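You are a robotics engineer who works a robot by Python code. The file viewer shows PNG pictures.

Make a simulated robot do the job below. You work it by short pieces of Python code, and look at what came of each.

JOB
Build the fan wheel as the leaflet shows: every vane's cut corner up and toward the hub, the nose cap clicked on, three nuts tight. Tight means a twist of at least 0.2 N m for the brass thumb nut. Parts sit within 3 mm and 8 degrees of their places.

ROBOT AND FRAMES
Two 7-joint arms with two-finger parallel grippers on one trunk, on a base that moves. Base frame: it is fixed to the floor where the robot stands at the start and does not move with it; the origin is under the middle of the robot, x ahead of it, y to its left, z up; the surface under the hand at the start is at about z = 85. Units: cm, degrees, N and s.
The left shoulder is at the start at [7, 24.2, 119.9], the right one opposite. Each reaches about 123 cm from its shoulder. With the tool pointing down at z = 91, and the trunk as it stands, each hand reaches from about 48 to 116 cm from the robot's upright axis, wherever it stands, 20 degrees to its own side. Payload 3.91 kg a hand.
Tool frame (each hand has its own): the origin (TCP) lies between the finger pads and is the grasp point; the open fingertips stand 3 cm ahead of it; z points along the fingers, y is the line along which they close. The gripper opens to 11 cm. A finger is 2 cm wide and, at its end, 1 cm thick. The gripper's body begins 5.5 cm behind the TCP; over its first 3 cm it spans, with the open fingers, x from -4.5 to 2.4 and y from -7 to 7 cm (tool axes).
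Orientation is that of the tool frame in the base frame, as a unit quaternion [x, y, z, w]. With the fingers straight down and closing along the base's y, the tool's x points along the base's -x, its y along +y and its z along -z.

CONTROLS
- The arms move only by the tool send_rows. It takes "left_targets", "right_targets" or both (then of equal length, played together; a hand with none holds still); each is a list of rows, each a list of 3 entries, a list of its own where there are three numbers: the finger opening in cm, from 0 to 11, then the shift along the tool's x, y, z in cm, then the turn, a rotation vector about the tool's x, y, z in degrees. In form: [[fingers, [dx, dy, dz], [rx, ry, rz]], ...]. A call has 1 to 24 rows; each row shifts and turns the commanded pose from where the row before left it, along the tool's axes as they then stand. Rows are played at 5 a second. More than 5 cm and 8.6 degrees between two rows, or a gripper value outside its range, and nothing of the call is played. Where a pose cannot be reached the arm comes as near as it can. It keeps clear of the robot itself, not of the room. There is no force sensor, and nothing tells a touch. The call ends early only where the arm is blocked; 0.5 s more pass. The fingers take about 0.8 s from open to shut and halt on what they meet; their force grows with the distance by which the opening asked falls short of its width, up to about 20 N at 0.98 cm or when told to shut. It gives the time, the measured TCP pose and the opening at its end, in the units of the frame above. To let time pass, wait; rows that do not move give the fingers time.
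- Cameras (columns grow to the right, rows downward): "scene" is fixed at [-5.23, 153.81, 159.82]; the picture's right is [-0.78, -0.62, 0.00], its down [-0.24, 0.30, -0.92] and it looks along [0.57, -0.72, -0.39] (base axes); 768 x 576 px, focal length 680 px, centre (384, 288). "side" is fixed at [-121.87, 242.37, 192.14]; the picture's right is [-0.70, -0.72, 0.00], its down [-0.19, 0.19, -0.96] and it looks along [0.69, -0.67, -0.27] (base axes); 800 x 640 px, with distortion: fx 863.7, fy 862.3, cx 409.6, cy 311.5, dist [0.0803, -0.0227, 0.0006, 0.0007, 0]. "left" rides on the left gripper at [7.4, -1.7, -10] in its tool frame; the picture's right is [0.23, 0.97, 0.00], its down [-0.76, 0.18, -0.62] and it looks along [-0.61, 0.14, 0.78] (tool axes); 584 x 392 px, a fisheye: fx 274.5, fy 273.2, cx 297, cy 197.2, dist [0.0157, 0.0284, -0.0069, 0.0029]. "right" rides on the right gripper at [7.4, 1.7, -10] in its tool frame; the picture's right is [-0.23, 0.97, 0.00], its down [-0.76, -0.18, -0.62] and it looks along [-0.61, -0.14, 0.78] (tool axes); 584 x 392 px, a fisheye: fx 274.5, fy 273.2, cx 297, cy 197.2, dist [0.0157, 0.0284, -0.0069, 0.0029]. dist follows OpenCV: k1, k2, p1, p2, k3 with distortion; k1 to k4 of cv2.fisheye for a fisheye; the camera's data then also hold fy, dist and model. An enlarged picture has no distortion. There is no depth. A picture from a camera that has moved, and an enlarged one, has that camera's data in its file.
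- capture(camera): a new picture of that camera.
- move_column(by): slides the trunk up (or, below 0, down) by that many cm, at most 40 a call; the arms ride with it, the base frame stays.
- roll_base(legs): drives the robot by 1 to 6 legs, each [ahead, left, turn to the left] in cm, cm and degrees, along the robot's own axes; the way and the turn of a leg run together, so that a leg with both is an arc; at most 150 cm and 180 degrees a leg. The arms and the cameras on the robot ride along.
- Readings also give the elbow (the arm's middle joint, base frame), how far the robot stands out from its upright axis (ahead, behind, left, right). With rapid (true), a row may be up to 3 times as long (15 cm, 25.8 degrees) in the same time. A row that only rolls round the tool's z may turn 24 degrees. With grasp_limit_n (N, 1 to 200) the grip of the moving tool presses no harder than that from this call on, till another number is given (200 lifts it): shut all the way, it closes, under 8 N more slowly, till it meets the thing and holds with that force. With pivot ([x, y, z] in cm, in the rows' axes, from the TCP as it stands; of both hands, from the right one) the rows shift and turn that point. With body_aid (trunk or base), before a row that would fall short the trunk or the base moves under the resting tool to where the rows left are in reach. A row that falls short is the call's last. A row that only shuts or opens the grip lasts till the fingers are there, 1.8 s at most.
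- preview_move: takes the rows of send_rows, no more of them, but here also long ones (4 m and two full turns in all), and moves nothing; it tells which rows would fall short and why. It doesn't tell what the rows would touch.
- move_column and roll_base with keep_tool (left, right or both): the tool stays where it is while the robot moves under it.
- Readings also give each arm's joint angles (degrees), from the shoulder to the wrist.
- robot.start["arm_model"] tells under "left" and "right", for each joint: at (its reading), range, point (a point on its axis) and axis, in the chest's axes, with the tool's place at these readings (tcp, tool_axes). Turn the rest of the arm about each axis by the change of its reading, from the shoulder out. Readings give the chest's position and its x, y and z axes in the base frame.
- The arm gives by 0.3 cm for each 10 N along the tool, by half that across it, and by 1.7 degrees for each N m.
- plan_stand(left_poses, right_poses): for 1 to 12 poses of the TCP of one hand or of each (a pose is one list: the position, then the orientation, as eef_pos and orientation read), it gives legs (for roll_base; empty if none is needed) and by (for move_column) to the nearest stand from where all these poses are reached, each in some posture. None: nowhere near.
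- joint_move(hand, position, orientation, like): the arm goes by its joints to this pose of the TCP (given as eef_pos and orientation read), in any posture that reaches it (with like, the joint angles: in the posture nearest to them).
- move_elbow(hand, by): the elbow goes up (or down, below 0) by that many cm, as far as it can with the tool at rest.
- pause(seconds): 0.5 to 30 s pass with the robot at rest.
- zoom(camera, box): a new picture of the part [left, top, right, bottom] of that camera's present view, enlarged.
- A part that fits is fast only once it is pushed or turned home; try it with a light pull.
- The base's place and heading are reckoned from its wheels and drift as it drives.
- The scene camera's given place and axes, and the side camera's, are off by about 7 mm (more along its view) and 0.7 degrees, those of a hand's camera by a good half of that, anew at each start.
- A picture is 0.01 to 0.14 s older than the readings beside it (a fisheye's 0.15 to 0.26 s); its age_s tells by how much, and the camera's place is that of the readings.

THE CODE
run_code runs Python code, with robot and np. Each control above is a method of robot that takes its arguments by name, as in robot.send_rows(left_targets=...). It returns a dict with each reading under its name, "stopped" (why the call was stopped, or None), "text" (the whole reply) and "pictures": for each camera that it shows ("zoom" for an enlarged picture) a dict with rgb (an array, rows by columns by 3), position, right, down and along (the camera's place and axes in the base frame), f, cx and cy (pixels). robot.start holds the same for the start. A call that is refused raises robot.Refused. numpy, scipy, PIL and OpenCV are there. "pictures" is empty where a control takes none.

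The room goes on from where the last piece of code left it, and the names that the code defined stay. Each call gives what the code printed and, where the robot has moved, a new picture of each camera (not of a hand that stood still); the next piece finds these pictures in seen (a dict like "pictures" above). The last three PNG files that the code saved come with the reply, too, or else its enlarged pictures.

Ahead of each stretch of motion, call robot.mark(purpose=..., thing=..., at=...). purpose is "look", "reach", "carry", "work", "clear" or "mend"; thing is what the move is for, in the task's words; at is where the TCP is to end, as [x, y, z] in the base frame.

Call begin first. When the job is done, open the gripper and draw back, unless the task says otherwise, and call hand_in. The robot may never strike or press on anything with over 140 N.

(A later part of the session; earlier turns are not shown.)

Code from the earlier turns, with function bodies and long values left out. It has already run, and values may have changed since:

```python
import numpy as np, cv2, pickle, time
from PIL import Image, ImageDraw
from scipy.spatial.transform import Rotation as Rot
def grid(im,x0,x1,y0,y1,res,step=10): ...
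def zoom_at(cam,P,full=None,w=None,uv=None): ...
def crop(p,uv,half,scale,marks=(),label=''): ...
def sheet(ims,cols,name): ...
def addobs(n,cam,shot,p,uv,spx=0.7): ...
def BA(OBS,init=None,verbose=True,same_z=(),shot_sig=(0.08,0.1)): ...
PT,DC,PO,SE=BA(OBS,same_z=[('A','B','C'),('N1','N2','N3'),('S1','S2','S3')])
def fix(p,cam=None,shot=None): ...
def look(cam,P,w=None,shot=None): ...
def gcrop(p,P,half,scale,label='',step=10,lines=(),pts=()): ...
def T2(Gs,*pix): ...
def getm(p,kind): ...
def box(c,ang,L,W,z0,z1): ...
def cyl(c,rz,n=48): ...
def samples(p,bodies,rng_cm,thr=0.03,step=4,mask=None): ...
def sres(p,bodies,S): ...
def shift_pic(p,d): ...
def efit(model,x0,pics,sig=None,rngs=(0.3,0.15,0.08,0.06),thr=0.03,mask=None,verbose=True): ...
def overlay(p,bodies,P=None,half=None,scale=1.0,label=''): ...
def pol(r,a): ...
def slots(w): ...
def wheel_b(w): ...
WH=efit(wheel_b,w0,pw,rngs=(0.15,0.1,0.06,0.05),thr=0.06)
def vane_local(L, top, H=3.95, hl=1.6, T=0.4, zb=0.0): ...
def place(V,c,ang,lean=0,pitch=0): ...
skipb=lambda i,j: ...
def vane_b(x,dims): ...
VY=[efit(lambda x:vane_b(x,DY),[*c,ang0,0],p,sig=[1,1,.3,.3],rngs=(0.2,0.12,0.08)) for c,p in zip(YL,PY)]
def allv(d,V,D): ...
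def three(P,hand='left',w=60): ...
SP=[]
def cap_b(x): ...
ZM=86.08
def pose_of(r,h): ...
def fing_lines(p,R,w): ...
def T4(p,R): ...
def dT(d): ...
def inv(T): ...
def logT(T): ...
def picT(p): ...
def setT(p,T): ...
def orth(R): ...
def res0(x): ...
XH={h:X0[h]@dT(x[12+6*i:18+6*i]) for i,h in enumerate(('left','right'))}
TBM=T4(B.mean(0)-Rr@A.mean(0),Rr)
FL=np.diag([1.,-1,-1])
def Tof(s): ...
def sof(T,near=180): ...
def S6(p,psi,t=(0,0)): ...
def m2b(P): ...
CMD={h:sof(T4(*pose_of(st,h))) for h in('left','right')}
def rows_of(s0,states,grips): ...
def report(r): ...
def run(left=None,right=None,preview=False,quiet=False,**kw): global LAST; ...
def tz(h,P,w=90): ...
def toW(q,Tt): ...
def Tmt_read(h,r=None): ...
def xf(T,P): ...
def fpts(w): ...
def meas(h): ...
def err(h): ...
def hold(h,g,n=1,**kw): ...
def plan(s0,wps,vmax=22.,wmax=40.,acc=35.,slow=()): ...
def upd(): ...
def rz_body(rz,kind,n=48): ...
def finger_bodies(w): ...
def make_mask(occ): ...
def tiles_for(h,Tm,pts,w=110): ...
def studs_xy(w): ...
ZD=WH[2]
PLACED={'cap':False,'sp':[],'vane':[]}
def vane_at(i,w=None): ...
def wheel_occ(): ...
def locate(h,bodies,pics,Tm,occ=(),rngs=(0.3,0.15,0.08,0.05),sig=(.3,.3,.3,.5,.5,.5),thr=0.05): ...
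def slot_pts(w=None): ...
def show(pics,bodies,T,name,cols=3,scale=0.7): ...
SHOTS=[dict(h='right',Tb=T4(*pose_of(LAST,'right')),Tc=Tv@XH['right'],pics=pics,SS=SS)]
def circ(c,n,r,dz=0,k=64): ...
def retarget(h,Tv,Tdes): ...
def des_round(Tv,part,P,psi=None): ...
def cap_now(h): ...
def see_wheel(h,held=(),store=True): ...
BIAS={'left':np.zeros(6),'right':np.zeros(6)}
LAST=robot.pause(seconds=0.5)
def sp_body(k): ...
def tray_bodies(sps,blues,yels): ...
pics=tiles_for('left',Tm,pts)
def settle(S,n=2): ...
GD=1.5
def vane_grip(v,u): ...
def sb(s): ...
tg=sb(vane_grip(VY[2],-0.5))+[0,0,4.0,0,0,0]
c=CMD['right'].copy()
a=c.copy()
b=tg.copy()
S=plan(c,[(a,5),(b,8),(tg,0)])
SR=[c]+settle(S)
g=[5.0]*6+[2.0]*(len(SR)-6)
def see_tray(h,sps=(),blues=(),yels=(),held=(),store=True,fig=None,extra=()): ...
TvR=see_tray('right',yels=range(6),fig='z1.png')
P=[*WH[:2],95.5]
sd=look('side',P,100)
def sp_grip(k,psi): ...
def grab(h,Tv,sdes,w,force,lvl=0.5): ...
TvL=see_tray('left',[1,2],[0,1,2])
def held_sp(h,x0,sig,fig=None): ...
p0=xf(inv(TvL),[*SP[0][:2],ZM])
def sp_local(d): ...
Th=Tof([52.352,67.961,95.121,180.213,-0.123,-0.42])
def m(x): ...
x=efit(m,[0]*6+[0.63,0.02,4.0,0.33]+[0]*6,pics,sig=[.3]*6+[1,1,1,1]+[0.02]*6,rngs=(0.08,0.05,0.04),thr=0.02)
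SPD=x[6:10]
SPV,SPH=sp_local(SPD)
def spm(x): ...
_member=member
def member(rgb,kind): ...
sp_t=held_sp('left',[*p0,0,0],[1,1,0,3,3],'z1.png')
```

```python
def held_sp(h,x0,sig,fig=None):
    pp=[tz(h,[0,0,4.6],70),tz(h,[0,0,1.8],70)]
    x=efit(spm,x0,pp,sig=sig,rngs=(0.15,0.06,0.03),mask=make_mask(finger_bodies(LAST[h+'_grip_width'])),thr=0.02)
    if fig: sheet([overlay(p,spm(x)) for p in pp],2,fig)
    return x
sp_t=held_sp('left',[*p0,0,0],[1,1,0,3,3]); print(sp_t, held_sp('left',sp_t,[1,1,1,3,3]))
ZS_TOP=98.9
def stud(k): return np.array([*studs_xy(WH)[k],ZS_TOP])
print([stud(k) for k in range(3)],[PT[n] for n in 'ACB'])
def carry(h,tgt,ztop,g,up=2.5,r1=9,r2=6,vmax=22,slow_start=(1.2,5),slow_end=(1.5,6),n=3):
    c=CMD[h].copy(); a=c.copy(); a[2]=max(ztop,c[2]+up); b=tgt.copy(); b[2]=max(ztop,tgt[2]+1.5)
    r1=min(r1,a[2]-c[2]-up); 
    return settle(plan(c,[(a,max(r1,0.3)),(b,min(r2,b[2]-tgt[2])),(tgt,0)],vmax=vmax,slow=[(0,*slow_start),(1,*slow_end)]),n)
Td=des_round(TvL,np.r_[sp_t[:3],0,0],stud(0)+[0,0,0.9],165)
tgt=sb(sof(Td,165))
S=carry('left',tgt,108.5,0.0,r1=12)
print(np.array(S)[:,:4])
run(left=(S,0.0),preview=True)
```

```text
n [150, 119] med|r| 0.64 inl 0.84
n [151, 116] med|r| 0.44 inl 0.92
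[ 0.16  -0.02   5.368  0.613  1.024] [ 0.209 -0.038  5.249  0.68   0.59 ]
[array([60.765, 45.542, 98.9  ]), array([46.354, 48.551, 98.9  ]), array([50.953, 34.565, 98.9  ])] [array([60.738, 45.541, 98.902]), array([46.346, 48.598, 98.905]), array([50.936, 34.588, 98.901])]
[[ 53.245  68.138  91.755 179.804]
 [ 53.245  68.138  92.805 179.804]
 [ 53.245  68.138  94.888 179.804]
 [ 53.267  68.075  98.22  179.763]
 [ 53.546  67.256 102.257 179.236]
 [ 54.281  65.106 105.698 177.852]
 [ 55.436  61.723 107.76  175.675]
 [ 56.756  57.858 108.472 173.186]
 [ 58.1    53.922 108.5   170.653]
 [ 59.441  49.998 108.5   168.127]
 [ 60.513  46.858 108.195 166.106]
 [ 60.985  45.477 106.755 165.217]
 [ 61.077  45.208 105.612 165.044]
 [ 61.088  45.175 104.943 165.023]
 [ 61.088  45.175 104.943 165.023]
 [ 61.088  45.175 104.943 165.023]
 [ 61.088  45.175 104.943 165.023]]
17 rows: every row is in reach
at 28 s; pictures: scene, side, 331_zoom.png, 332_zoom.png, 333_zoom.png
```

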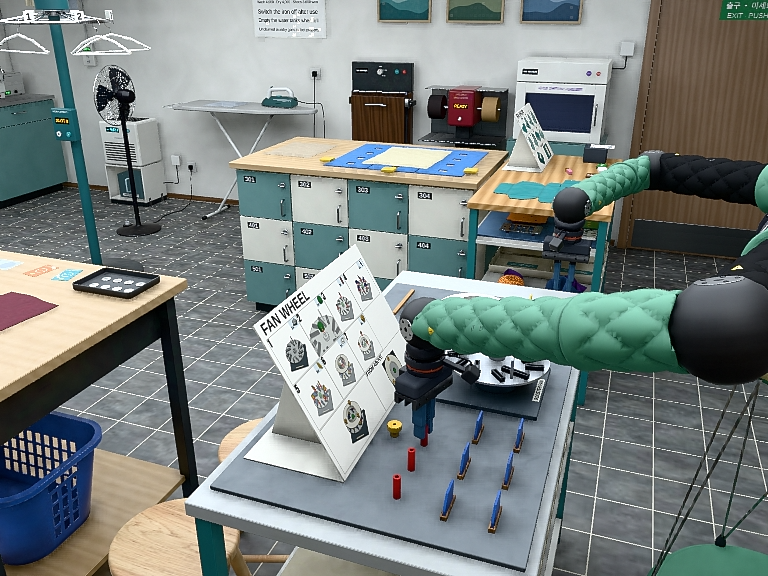

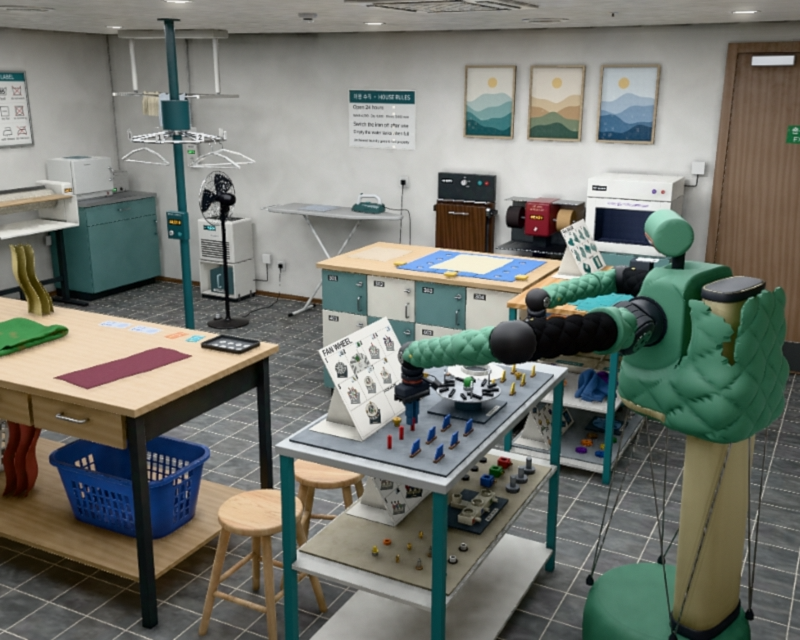

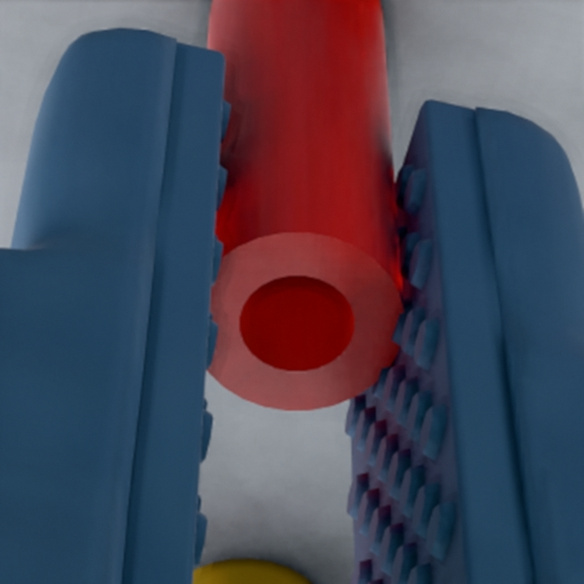

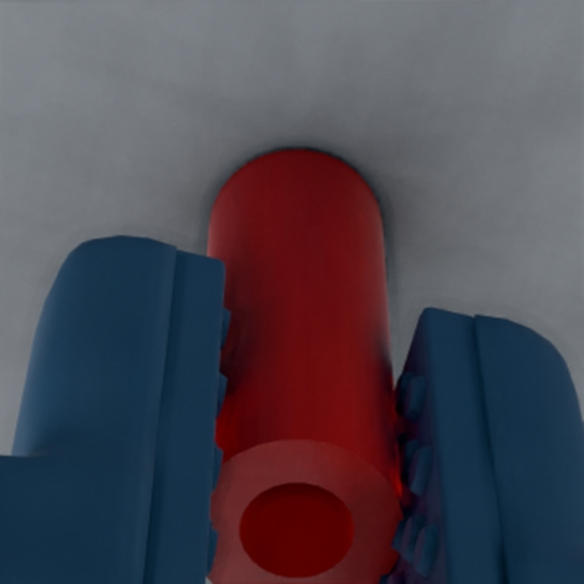

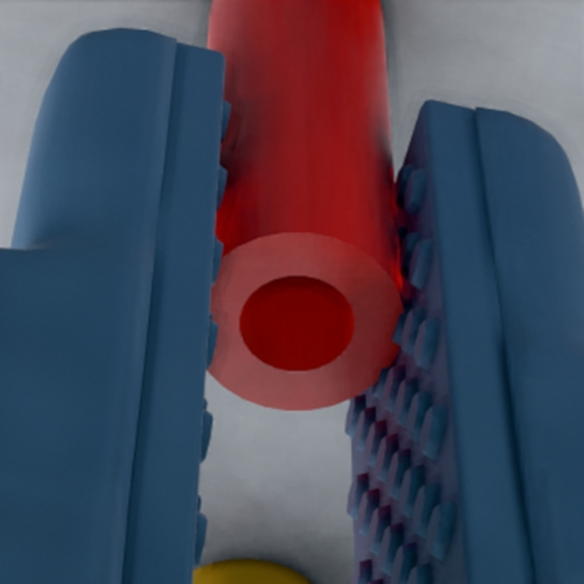

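```python
robot.mark(purpose='carry',thing='red spacer',at=list(tgt[:3]-[0,0,6.7]))
r=run(left=(S,0.0))
def stud_lines(k): return [circ([*studs_xy(WH)[k],z],[0,0,1],r) for r,z in((0.3,ZD),(0.3,98.8),(0.2,98.9))]
def sp_check(k,refit=True,name='z1.png'):
    global sp_t
    Tv=see_wheel('left',[spm(sp_t)[0][0]])
    if refit: sp_t=held_sp('left',sp_t,[1,1,0,3,3]); print('in hand',sp_t)
    print('tool',sof(Tv),'bottom-stud',xf(Tv,sp_t[:3])-stud(k))
    Ti=inv(Tv); q=tz('left',[0,0,6],80)
    Rp=Rot.from_rotvec(np.radians([sp_t[3],sp_t[4],0])).as_matrix()@[0,0,-1]
    sl=[circ(sp_t[:3],Rp,0.65,z) for z in(0,3.98)]
    ims=[gcrop(q,[0,0,6],240,1,lines=[xf(Ti,L) for L in stud_lines(k)]+sl)]
    P=xf(Tv,sp_t[:3])
    for c in('scene','side'): ims.append(gcrop(look(c,P),P,80,3,lines=stud_lines(k)+[xf(Tv,L) for L in sl]))
    sheet(ims,3,name); return Tv
TvL=sp_check(0)
```

```text
17 rows
left meas [ 60.86   45.26  104.88  165.053  -0.272  -0.311] -cmd [-0.228  0.085 -0.063  0.031 -0.258 -0.343] w 1.17 J [51.1, 73.6, -39.6, 122.2, 87.5, -105.5, 28.6]
right meas [ 57.98    0.59   95.47  108.392   0.16    0.026] -cmd [-0.038 -0.234  0.162  0.119  0.174 -0.006] w 1.99 J [83.6, 32.0, -88.9, 123.5, -96.3, 90.7, -17.1]
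t 31.3 stopped None chest [0.95, 0.34, 119.65]
 locate n 1858 med 0.20 inl 1.00 delta [ 0.061 -0.156 -0.118 -0.121 -0.101  0.019]
n [150, 117] med|r| 0.70 inl 0.85
in hand [ 0.143 -0.011  5.368  0.47   0.762]
tool [ 60.596  45.47  105.223 165.012  -0.167  -0.472] bottom-stud [-0.266 -0.061  0.954]
at 31 s; pictures: scene, left, side, z1.png
```

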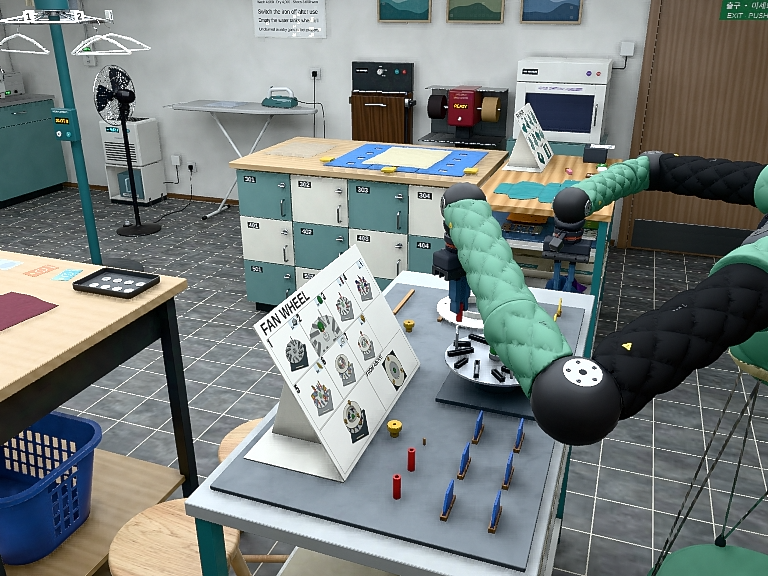

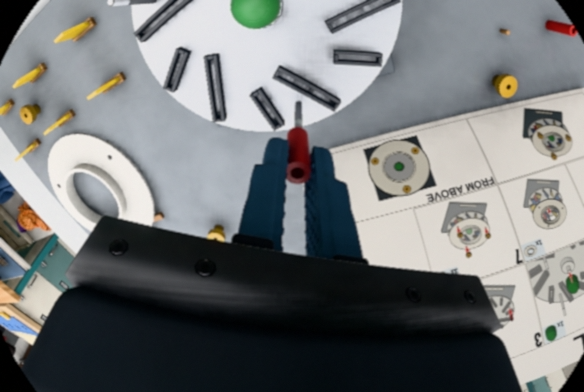

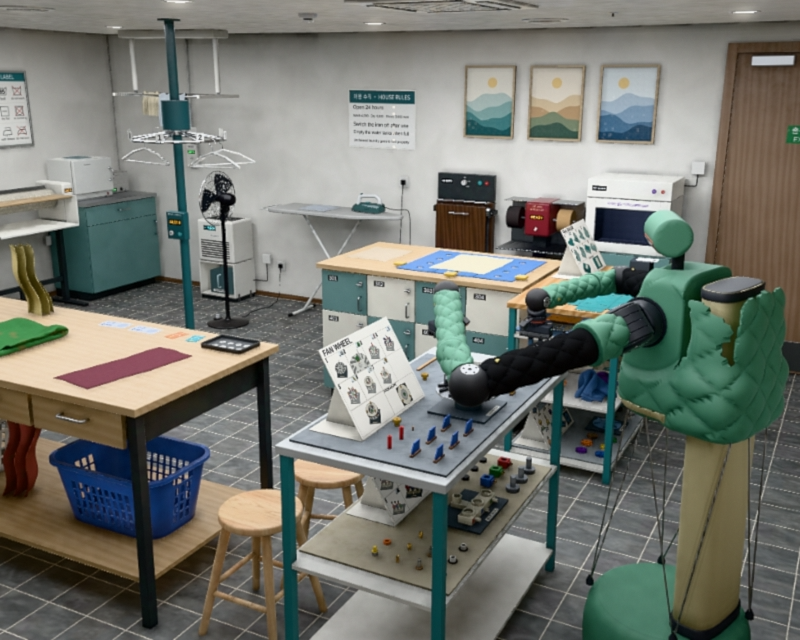

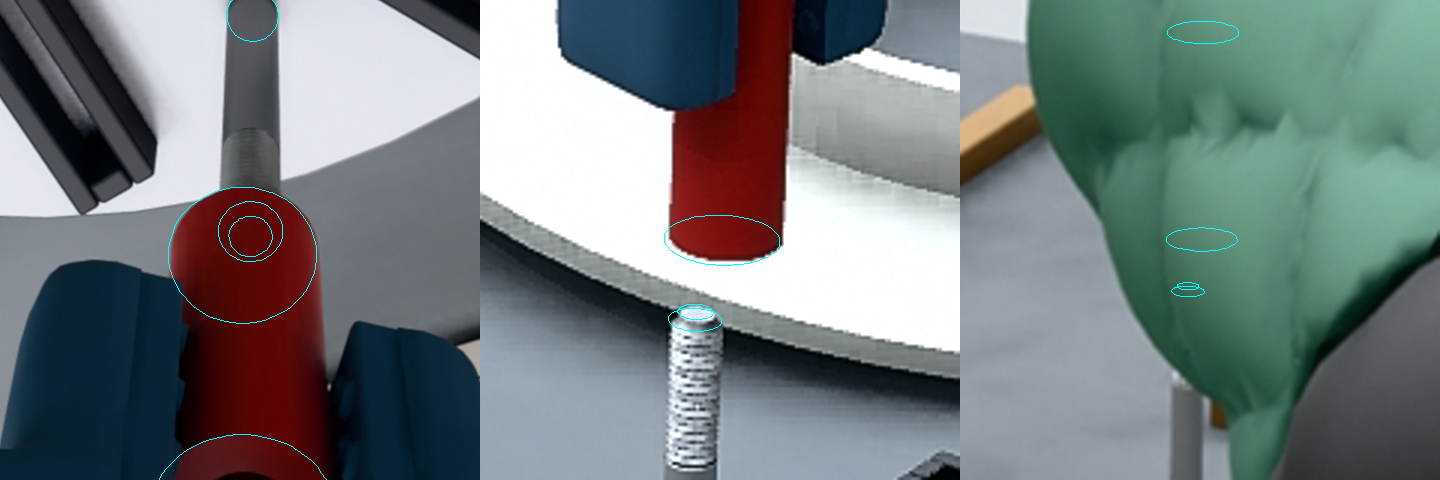

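```python
def fixed_in_tool(c,Tv,P):
    q=look(c,P); return setT(q,inv(Tv)@picT(q))
def held_sp2(Tv,x0,zs=0.05,use=('scene',)):
    h='left'; pp=[tz(h,[0,0,4.6],70),tz(h,[0,0,1.8],70)]+[fixed_in_tool(c,Tv,xf(Tv,x0[:3])) for c in use]
    return efit(spm,x0,pp,sig=[1,1,zs*3,3,3],rngs=(0.12,0.06,0.03),mask=make_mask(finger_bodies(LAST[h+'_grip_width'])),thr=0.02)
sp_t=held_sp2(TvL,sp_t); print(sp_t)
def nudge(h,Tv,Td,g,v=4,n=3,gain=1.0):
    tgt=retarget(h,Tv,Td); print('corr',tgt-CMD[h])
    return run(**{h:(settle(plan(CMD[h],[(tgt,0)],vmax=v,wmax=v*2.5,acc=10),n),g)},quiet=True)
r=nudge('left',TvL,des_round(TvL,sp_t,stud(0)+[0,0,0.15]),0.0); report(r)
TvL=sp_check(0,False)
```

```text
n [141, 112, 32] med|r| 0.44 inl 0.94
[ 0.184 -0.027  5.277  0.551  0.478]
corr [ 0.298  0.013 -0.895 -0.     0.575 -0.132]
left meas [ 61.06   45.09  104.3   164.939   0.425  -0.287] -cmd [-0.325 -0.098  0.252 -0.083 -0.136 -0.187] w 1.17 J [50.8, 73.2, -40.1, 122.2, 86.2, -105.4, 28.6]
right meas [ 57.99    0.59   95.46  108.392   0.16    0.026] -cmd [-0.028 -0.234  0.152  0.119  0.174 -0.006] w 1.99 J [83.6, 32.0, -88.9, 123.5, -96.3, 90.7, -17.1]
t 33.0 stopped None chest [0.96, 0.34, 119.65]
 locate n 1902 med 0.19 inl 1.00 delta [ 0.086 -0.128  0.118 -0.084 -0.232 -0.066]
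tool [ 60.781  45.334 104.406 164.982   0.459  -0.566] bottom-stud [-0.117 -0.144  0.228]
at 33 s; pictures: scene, left, side, z1.png
```

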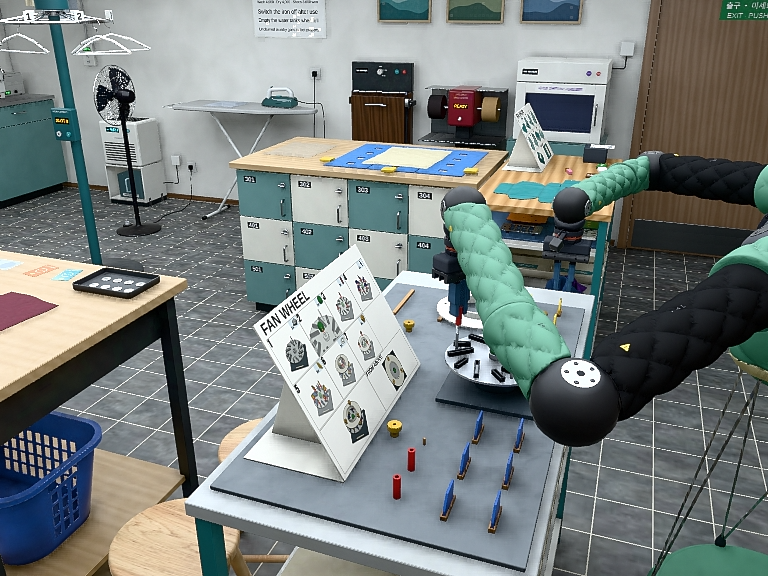

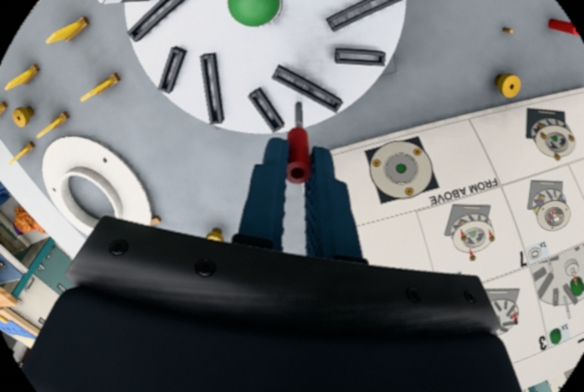

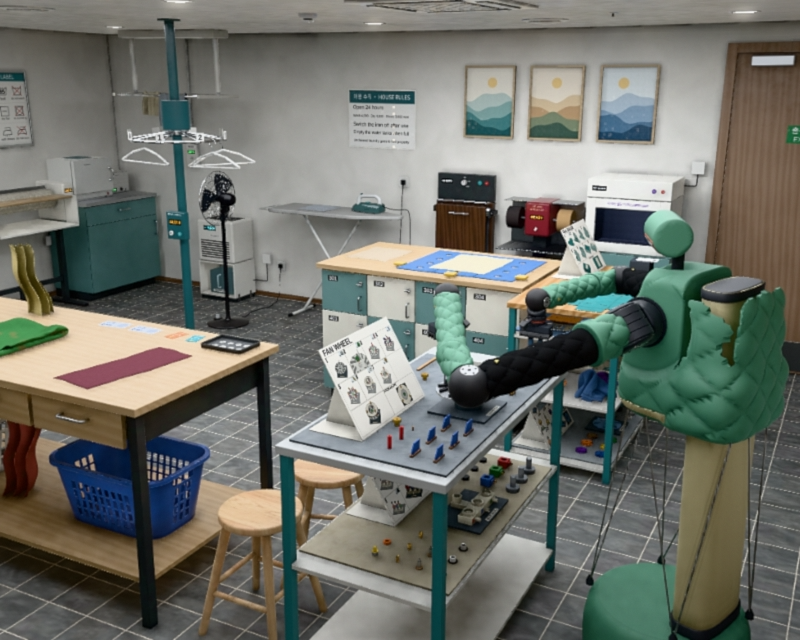

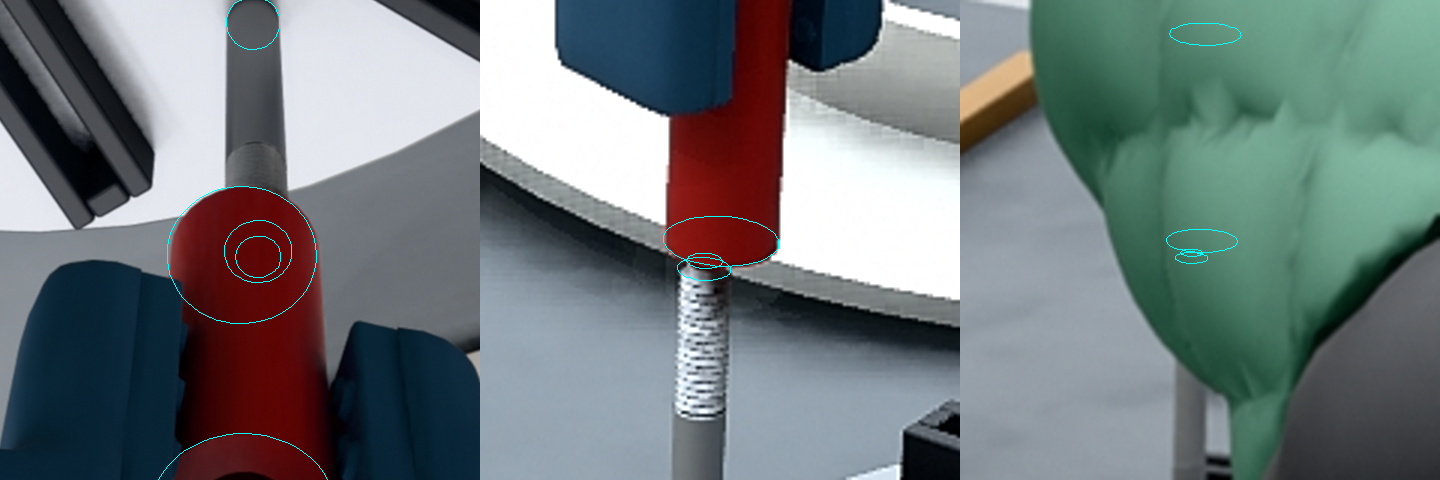

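```python
NLOG=[]
def shift(h,Tv,d,g,n=3,v=3):
    tgt=CMD[h].copy(); tgt[:len(d)]+=d
    NLOG.append(dict(h=h,c0=CMD[h].copy(),c1=tgt.copy(),s0=sof(Tv),J0=LAST[h+'_joint angles']))
    r=run(**{h:(settle(plan(CMD[h],[(tgt,0)],vmax=v,wmax=v*2.5,acc=10),n),g)},quiet=True)
    NLOG[-1]['J1']=LAST[h+'_joint angles']; print('shift',np.array(d),'J',LAST[h+'_joint angles'],r['stopped']); return r
s0=sof(TvL)
shift('left',TvL,[0.117,0.144,-0.13],0.0)
TvL=sp_check(0,False); print(sof(TvL)-s0)
```

```text
shift [ 0.117  0.144 -0.13 ] J [50.6, 73.2, -40.1, 121.9, 86.2, -105.3, 28.3] None
 locate n 1736 med 0.21 inl 1.00 delta [-0.009 -0.012 -0.097 -0.185 -0.154 -0.014]
tool [ 61.002  45.56  104.312 164.931   0.35   -0.487] bottom-stud [0.097 0.072 0.134]
[ 0.221  0.226 -0.094 -0.052 -0.109  0.079]
at 34 s; pictures: scene, side, z1.png
```

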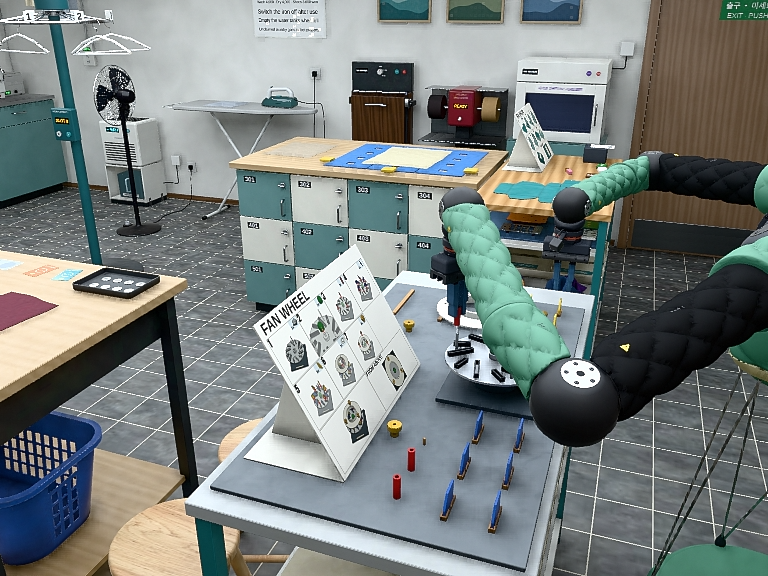

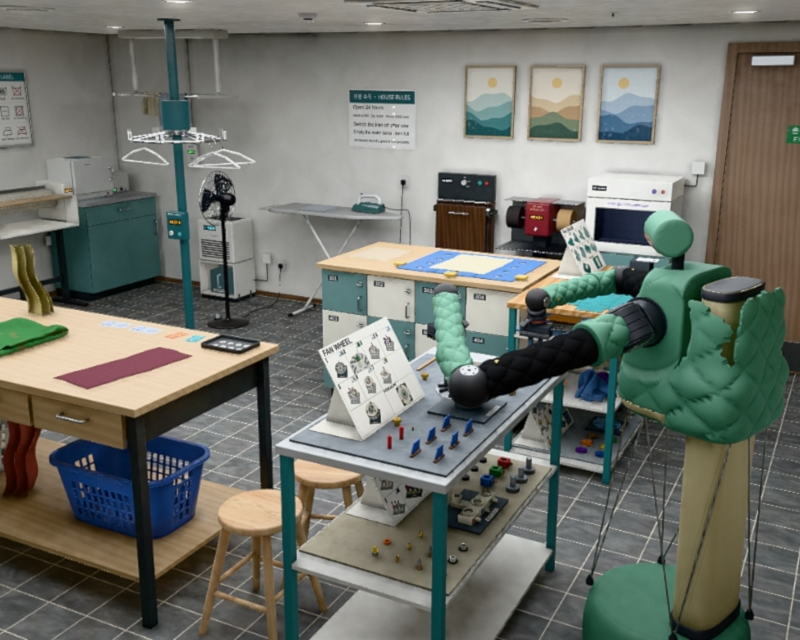

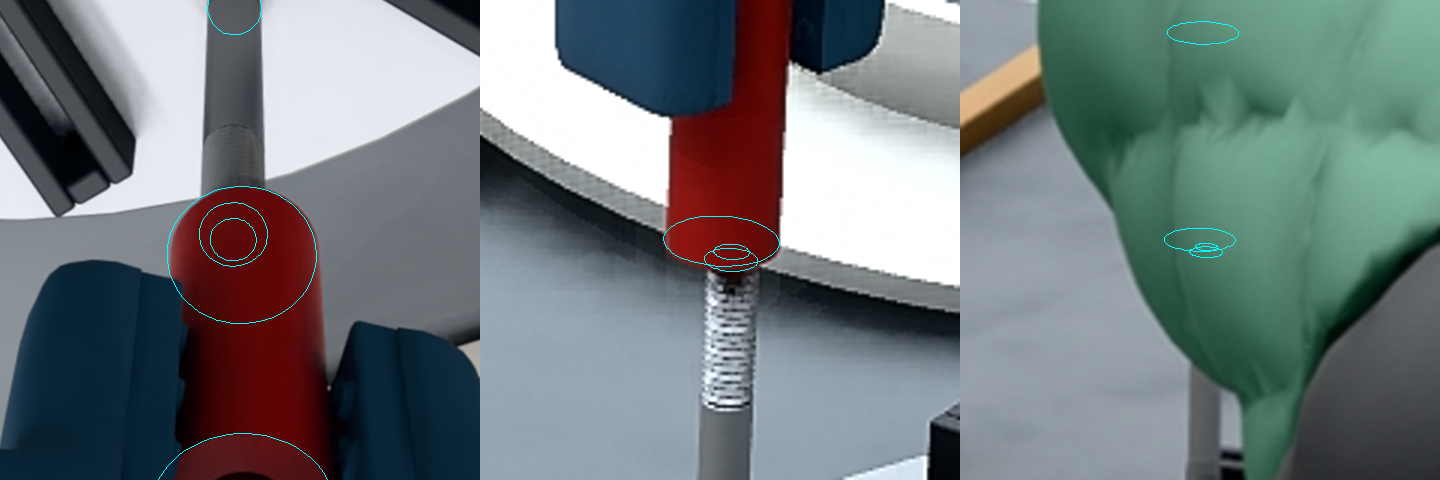

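```python
for i in range(2):
    LAST=robot.pause(seconds=0.5); report(LAST)
    TvL=see_wheel('left',[spm(sp_t)[0][0]],store=False); print('tool',sof(TvL),'bottom-stud',xf(TvL,sp_t[:3])-stud(0))
def tiny(): Image.new('RGB',(8,8)).save('z1.png')
tiny()
```

```text
left meas [ 61.23   45.33  104.1   164.939   0.523  -0.416] -cmd [-0.272 -0.002  0.182 -0.083 -0.037 -0.316] w 1.17 J [50.6, 73.3, -40.1, 122.1, 86.0, -105.2, 28.3]
right meas [ 57.99    0.6    95.46  108.392   0.16    0.026] -cmd [-0.028 -0.224  0.152  0.119  0.174 -0.006] w 1.99 J [83.6, 32.0, -88.9, 123.5, -96.3, 90.7, -17.1]
t 35.0 stopped None chest [0.96, 0.34, 119.65]
 locate n 1806 med 0.22 inl 1.00 delta [ 0.05  -0.146  0.056  0.282  0.04   0.009]
tool [ 60.981  45.547 104.268 164.908   0.275  -0.337] bottom-stud [0.062 0.052 0.09 ]
left meas [ 61.26   45.37  104.    164.939   0.311  -0.272] -cmd [-0.242  0.038  0.082 -0.083 -0.25  -0.172] w 1.17 J [50.7, 73.2, -40.1, 121.9, 86.2, -105.3, 28.2]
right meas [ 58.      0.59   95.46  108.392   0.16    0.026] -cmd [-0.018 -0.234  0.152  0.119  0.174 -0.006] w 1.99 J [83.6, 32.0, -88.9, 123.5, -96.3, 90.7, -17.1]
t 35.5 stopped None chest [0.97, 0.34, 119.65]
 locate n 1754 med 0.21 inl 1.00 delta [ 0.044 -0.239 -0.089 -0.122 -0.208  0.03 ]
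tool [ 60.992  45.494 104.313 164.886   0.389  -0.537] bottom-stud [0.092 0.01  0.134]
at 35 s; pictures: scene, side, z1.png
```

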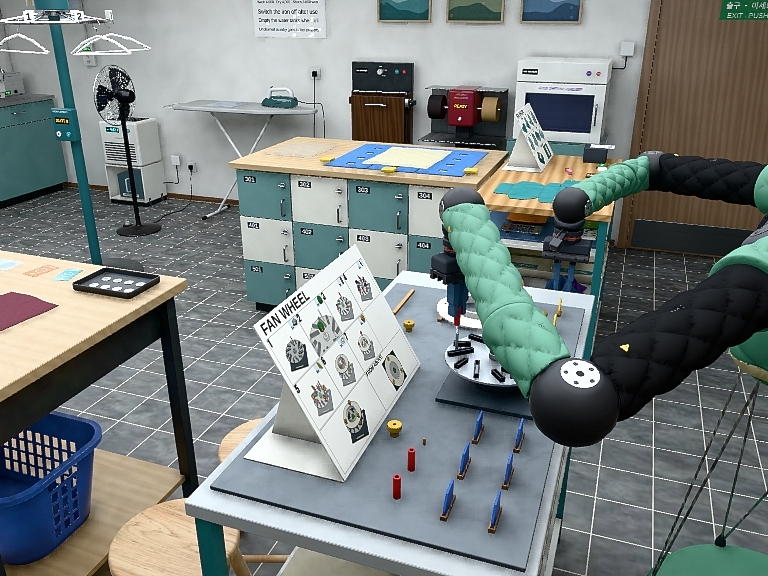

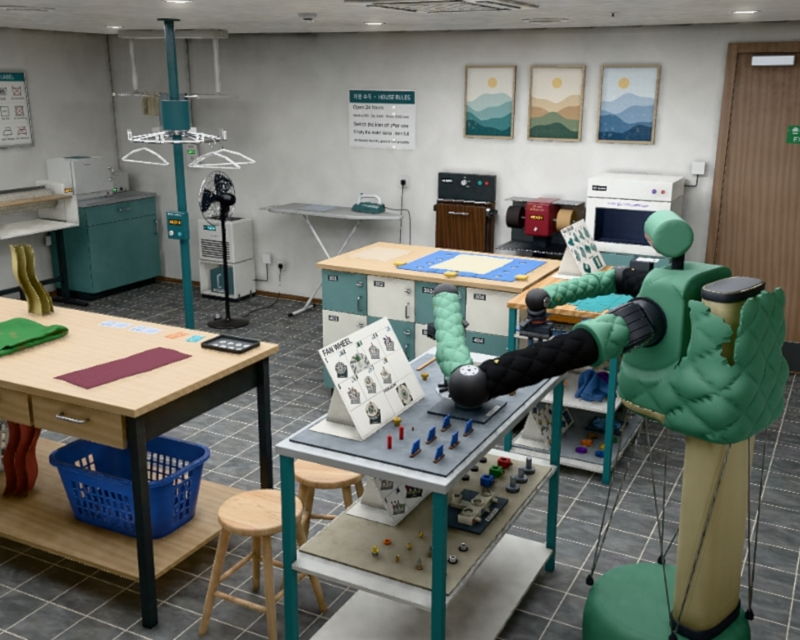

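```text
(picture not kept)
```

```python
robot.mark(purpose='work',thing='red spacer',at=list(CMD['left'][:3]-[0,0,5.9]))
c=CMD['left'].copy(); a=c+[-0.06,-0.035,-0.05,0,0,0]; b=a+[0,0,-0.5,0,0,0]
S=[a]+[a+(b-a)*t for t in(0.25,0.5,0.75,1,1,1)]
r=run(left=(S,0.0))
TvL=sp_check(0,False)
```

```text
7 rows
left meas [ 61.16   45.37  103.54  164.826  -0.015  -0.114] -cmd [-0.282  0.073  0.172 -0.197 -0.576 -0.013] w 1.17 J [50.1, 73.4, -40.2, 121.9, 86.2, -104.6, 28.0]
right meas [ 57.98    0.59   95.46  108.392   0.16    0.026] -cmd [-0.038 -0.234  0.152  0.119  0.174 -0.006] w 1.99 J [83.6, 32.0, -88.9, 123.5, -96.3, 90.7, -17.1]
t 37.0 stopped None chest [0.94, 0.31, 119.65]
 locate n 2096 med 0.23 inl 1.00 delta [ 0.021 -0.164 -0.043 -0.098 -0.183 -0.06 ]
tool [ 60.935  45.561 103.808 164.863   0.046  -0.348] bottom-stud [ 0.016  0.046 -0.37 ]
at 37 s; pictures: scene, left, side, z1.png
```

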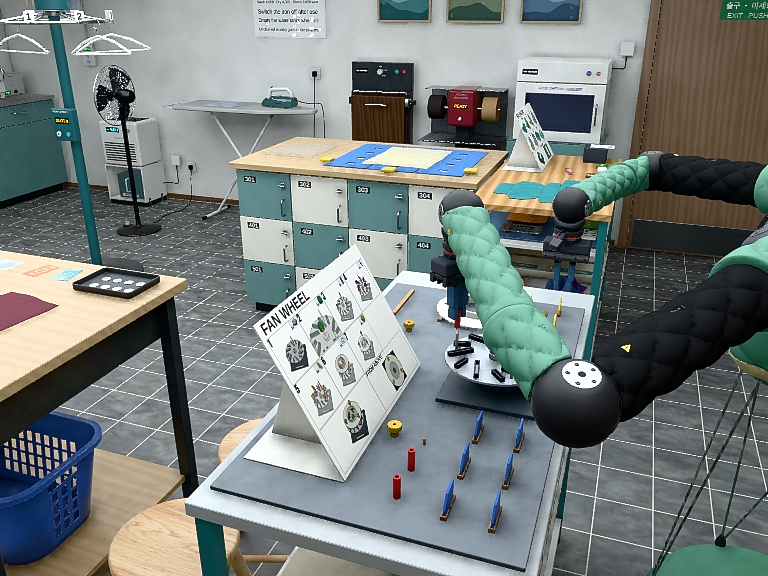

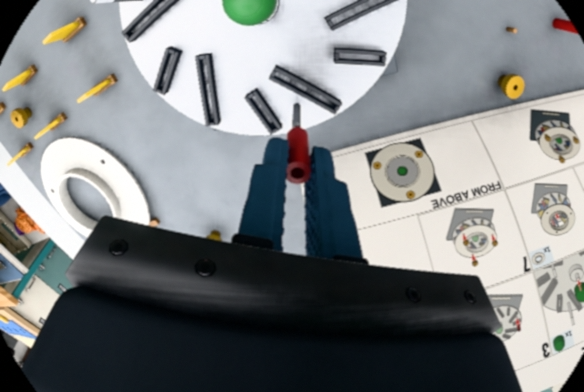

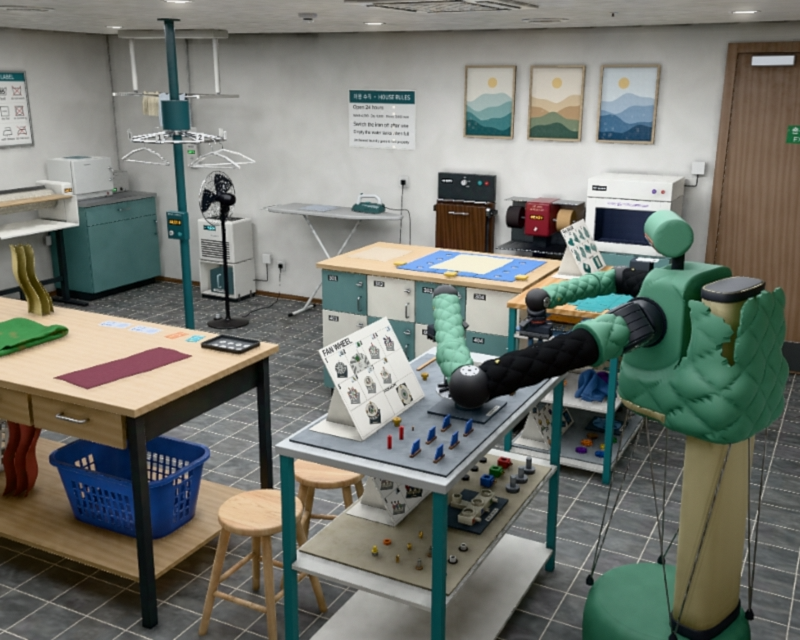

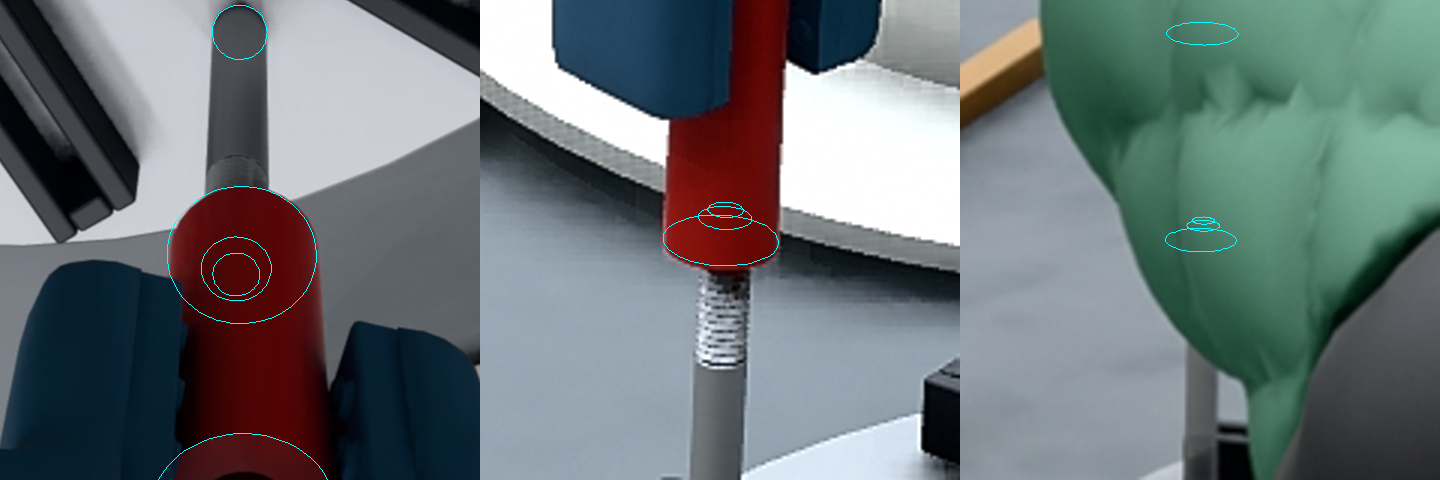

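```python
b=CMD['left']+[-0.01,-0.02,-5.45,0,0,0]
r=run(left=(settle(plan(CMD['left'],[(b,0)],vmax=4,acc=10),2),0.0))
TvL=sp_check(0,False); print('above disc',xf(TvL,sp_t[:3])[2]-ZD); print(held_sp('left',sp_t,[1,1,.3,3,3]))
```

```text
11 rows
left meas [ 61.26   45.14   98.03  164.826   0.454  -0.061] -cmd [-0.172 -0.137  0.112 -0.197 -0.106  0.04 ] w 1.17 J [45.9, 73.5, -42.2, 121.9, 81.9, -100.2, 27.5]
right meas [ 57.98    0.59   95.46  108.392   0.16    0.026] -cmd [-0.038 -0.234  0.152  0.119  0.174 -0.006] w 1.99 J [83.5, 32.0, -88.9, 123.4, -96.3, 90.7, -17.2]
t 40.0 stopped None chest [0.84, 0.39, 119.62]
 locate n 1667 med 0.30 inl 0.96 delta [ 0.109 -0.076 -0.088 -0.21  -0.348 -0.08 ]
tool [ 60.975  45.441  98.342 164.882   0.581  -0.484] bottom-stud [ 0.07  -0.026 -5.836]
above disc -0.015044608870439902
n [129, 84] med|r| 0.46 inl 0.84
[0.005 0.046 5.852 0.609 3.456]
at 40 s; pictures: scene, left, side, z1.png
```

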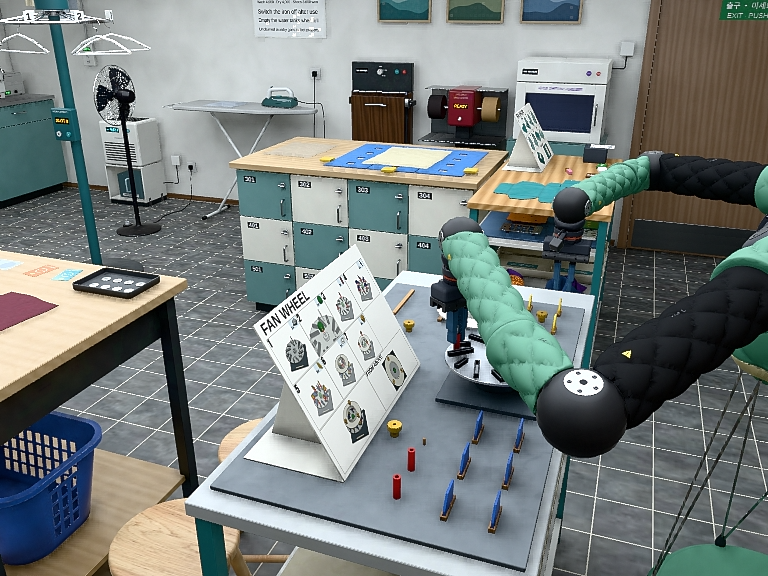

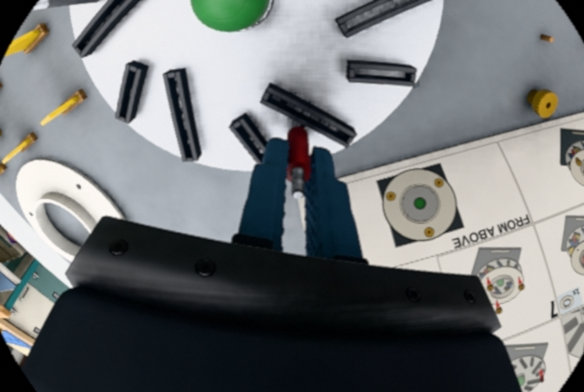

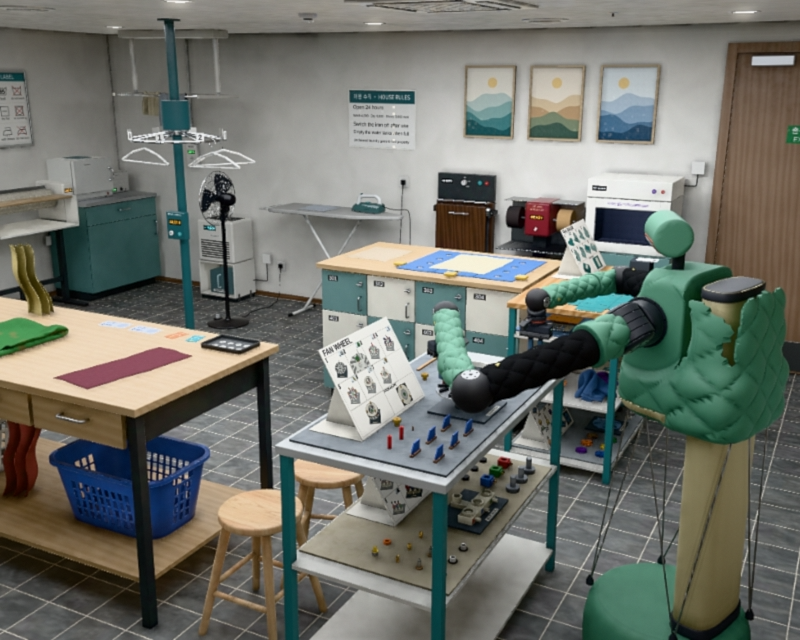

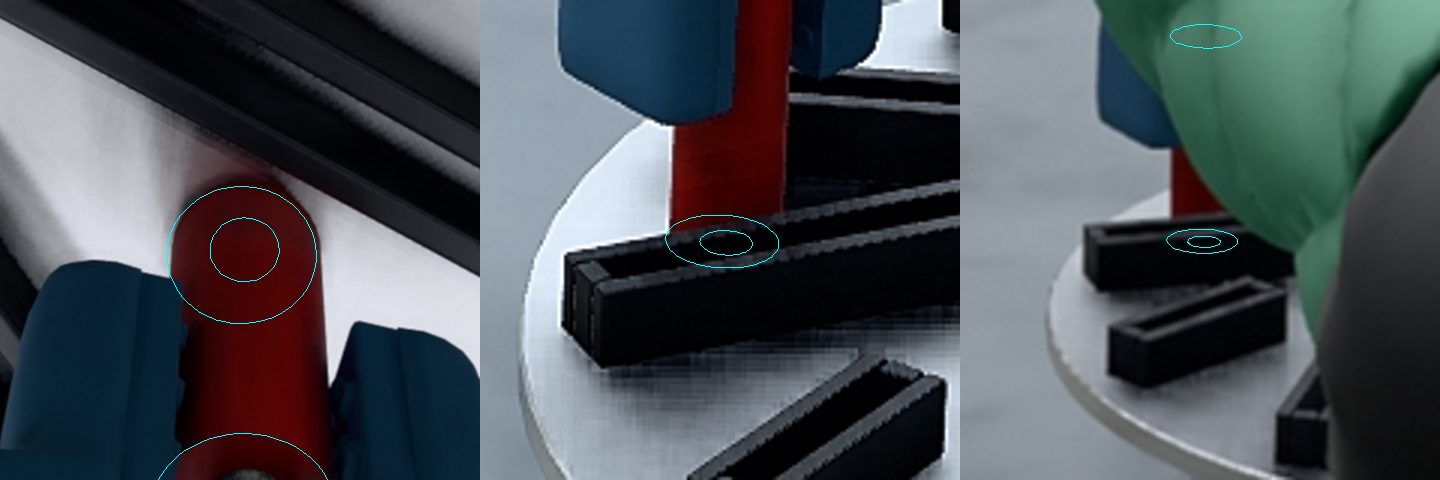

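```python
PLACED['sp'].append(0)
def away(h,tgt,ztop,gopen,gend,up=3.0,r1=5,r2=8,gat=None):
    c=CMD[h].copy(); S=[c]+carry(h,tgt,ztop,0,up=up,r1=r1,r2=r2,slow_start=(2.0,7),slow_end=(0.5,8),n=2)
    k=gat if gat is not None else next(i for i,s in enumerate(S) if s[2]>c[2]+min(4.0,ztop-c[2]-0.1))
    return S,[gopen]*k+[gend]*(len(S)-k)
tg=sb(sp_grip(1,150))+[0,0,3.5,0,0,0]
S,g=away('left',tg,105,2.6,2.6,up=3.8)
run(left=(S,g),preview=True)
robot.mark(purpose='reach',thing='red spacer',at=list(tg[:3]-[0,0,3.5]))
r=run(left=(S,g))
BIAS['left']=np.array([0.06,-0.15,-0.05,-0.1,-0.2,0])
TvL=see_tray('left',[1,2],[0,1,2,3,4,5],fig='z1.png'); print(sof(TvL))
P=[*studs_xy(WH)[0],96]; gcrop(look('scene',P),P,120,3).save('z2.png')
```

```text
17 rows: every row is in reach
17 rows
left meas [ 50.26   74.95   94.52  150.093  -0.17   -0.192] -cmd [-0.32   0.001 -0.243  0.07  -0.155 -0.224] w 2.59 J [39.7, 104.4, -55.9, 109.7, 95.4, -71.4, -21.8]
right meas [ 57.99    0.6    95.47  108.392   0.16    0.026] -cmd [-0.028 -0.224  0.162  0.119  0.174 -0.006] w 1.99 J [83.4, 32.1, -89.0, 123.3, -96.4, 90.5, -17.3]
t 43.8 stopped None chest [0.82, 0.55, 119.81]
 locate n 836 med 0.56 inl 0.96 delta [-0.233 -0.025 -0.03  -0.031  0.001 -0.074]
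[ 50.176  75.063  94.828 150.144  -0.141  -0.462]
at 44 s; pictures: scene, left, side, z1.png, z2.png
```

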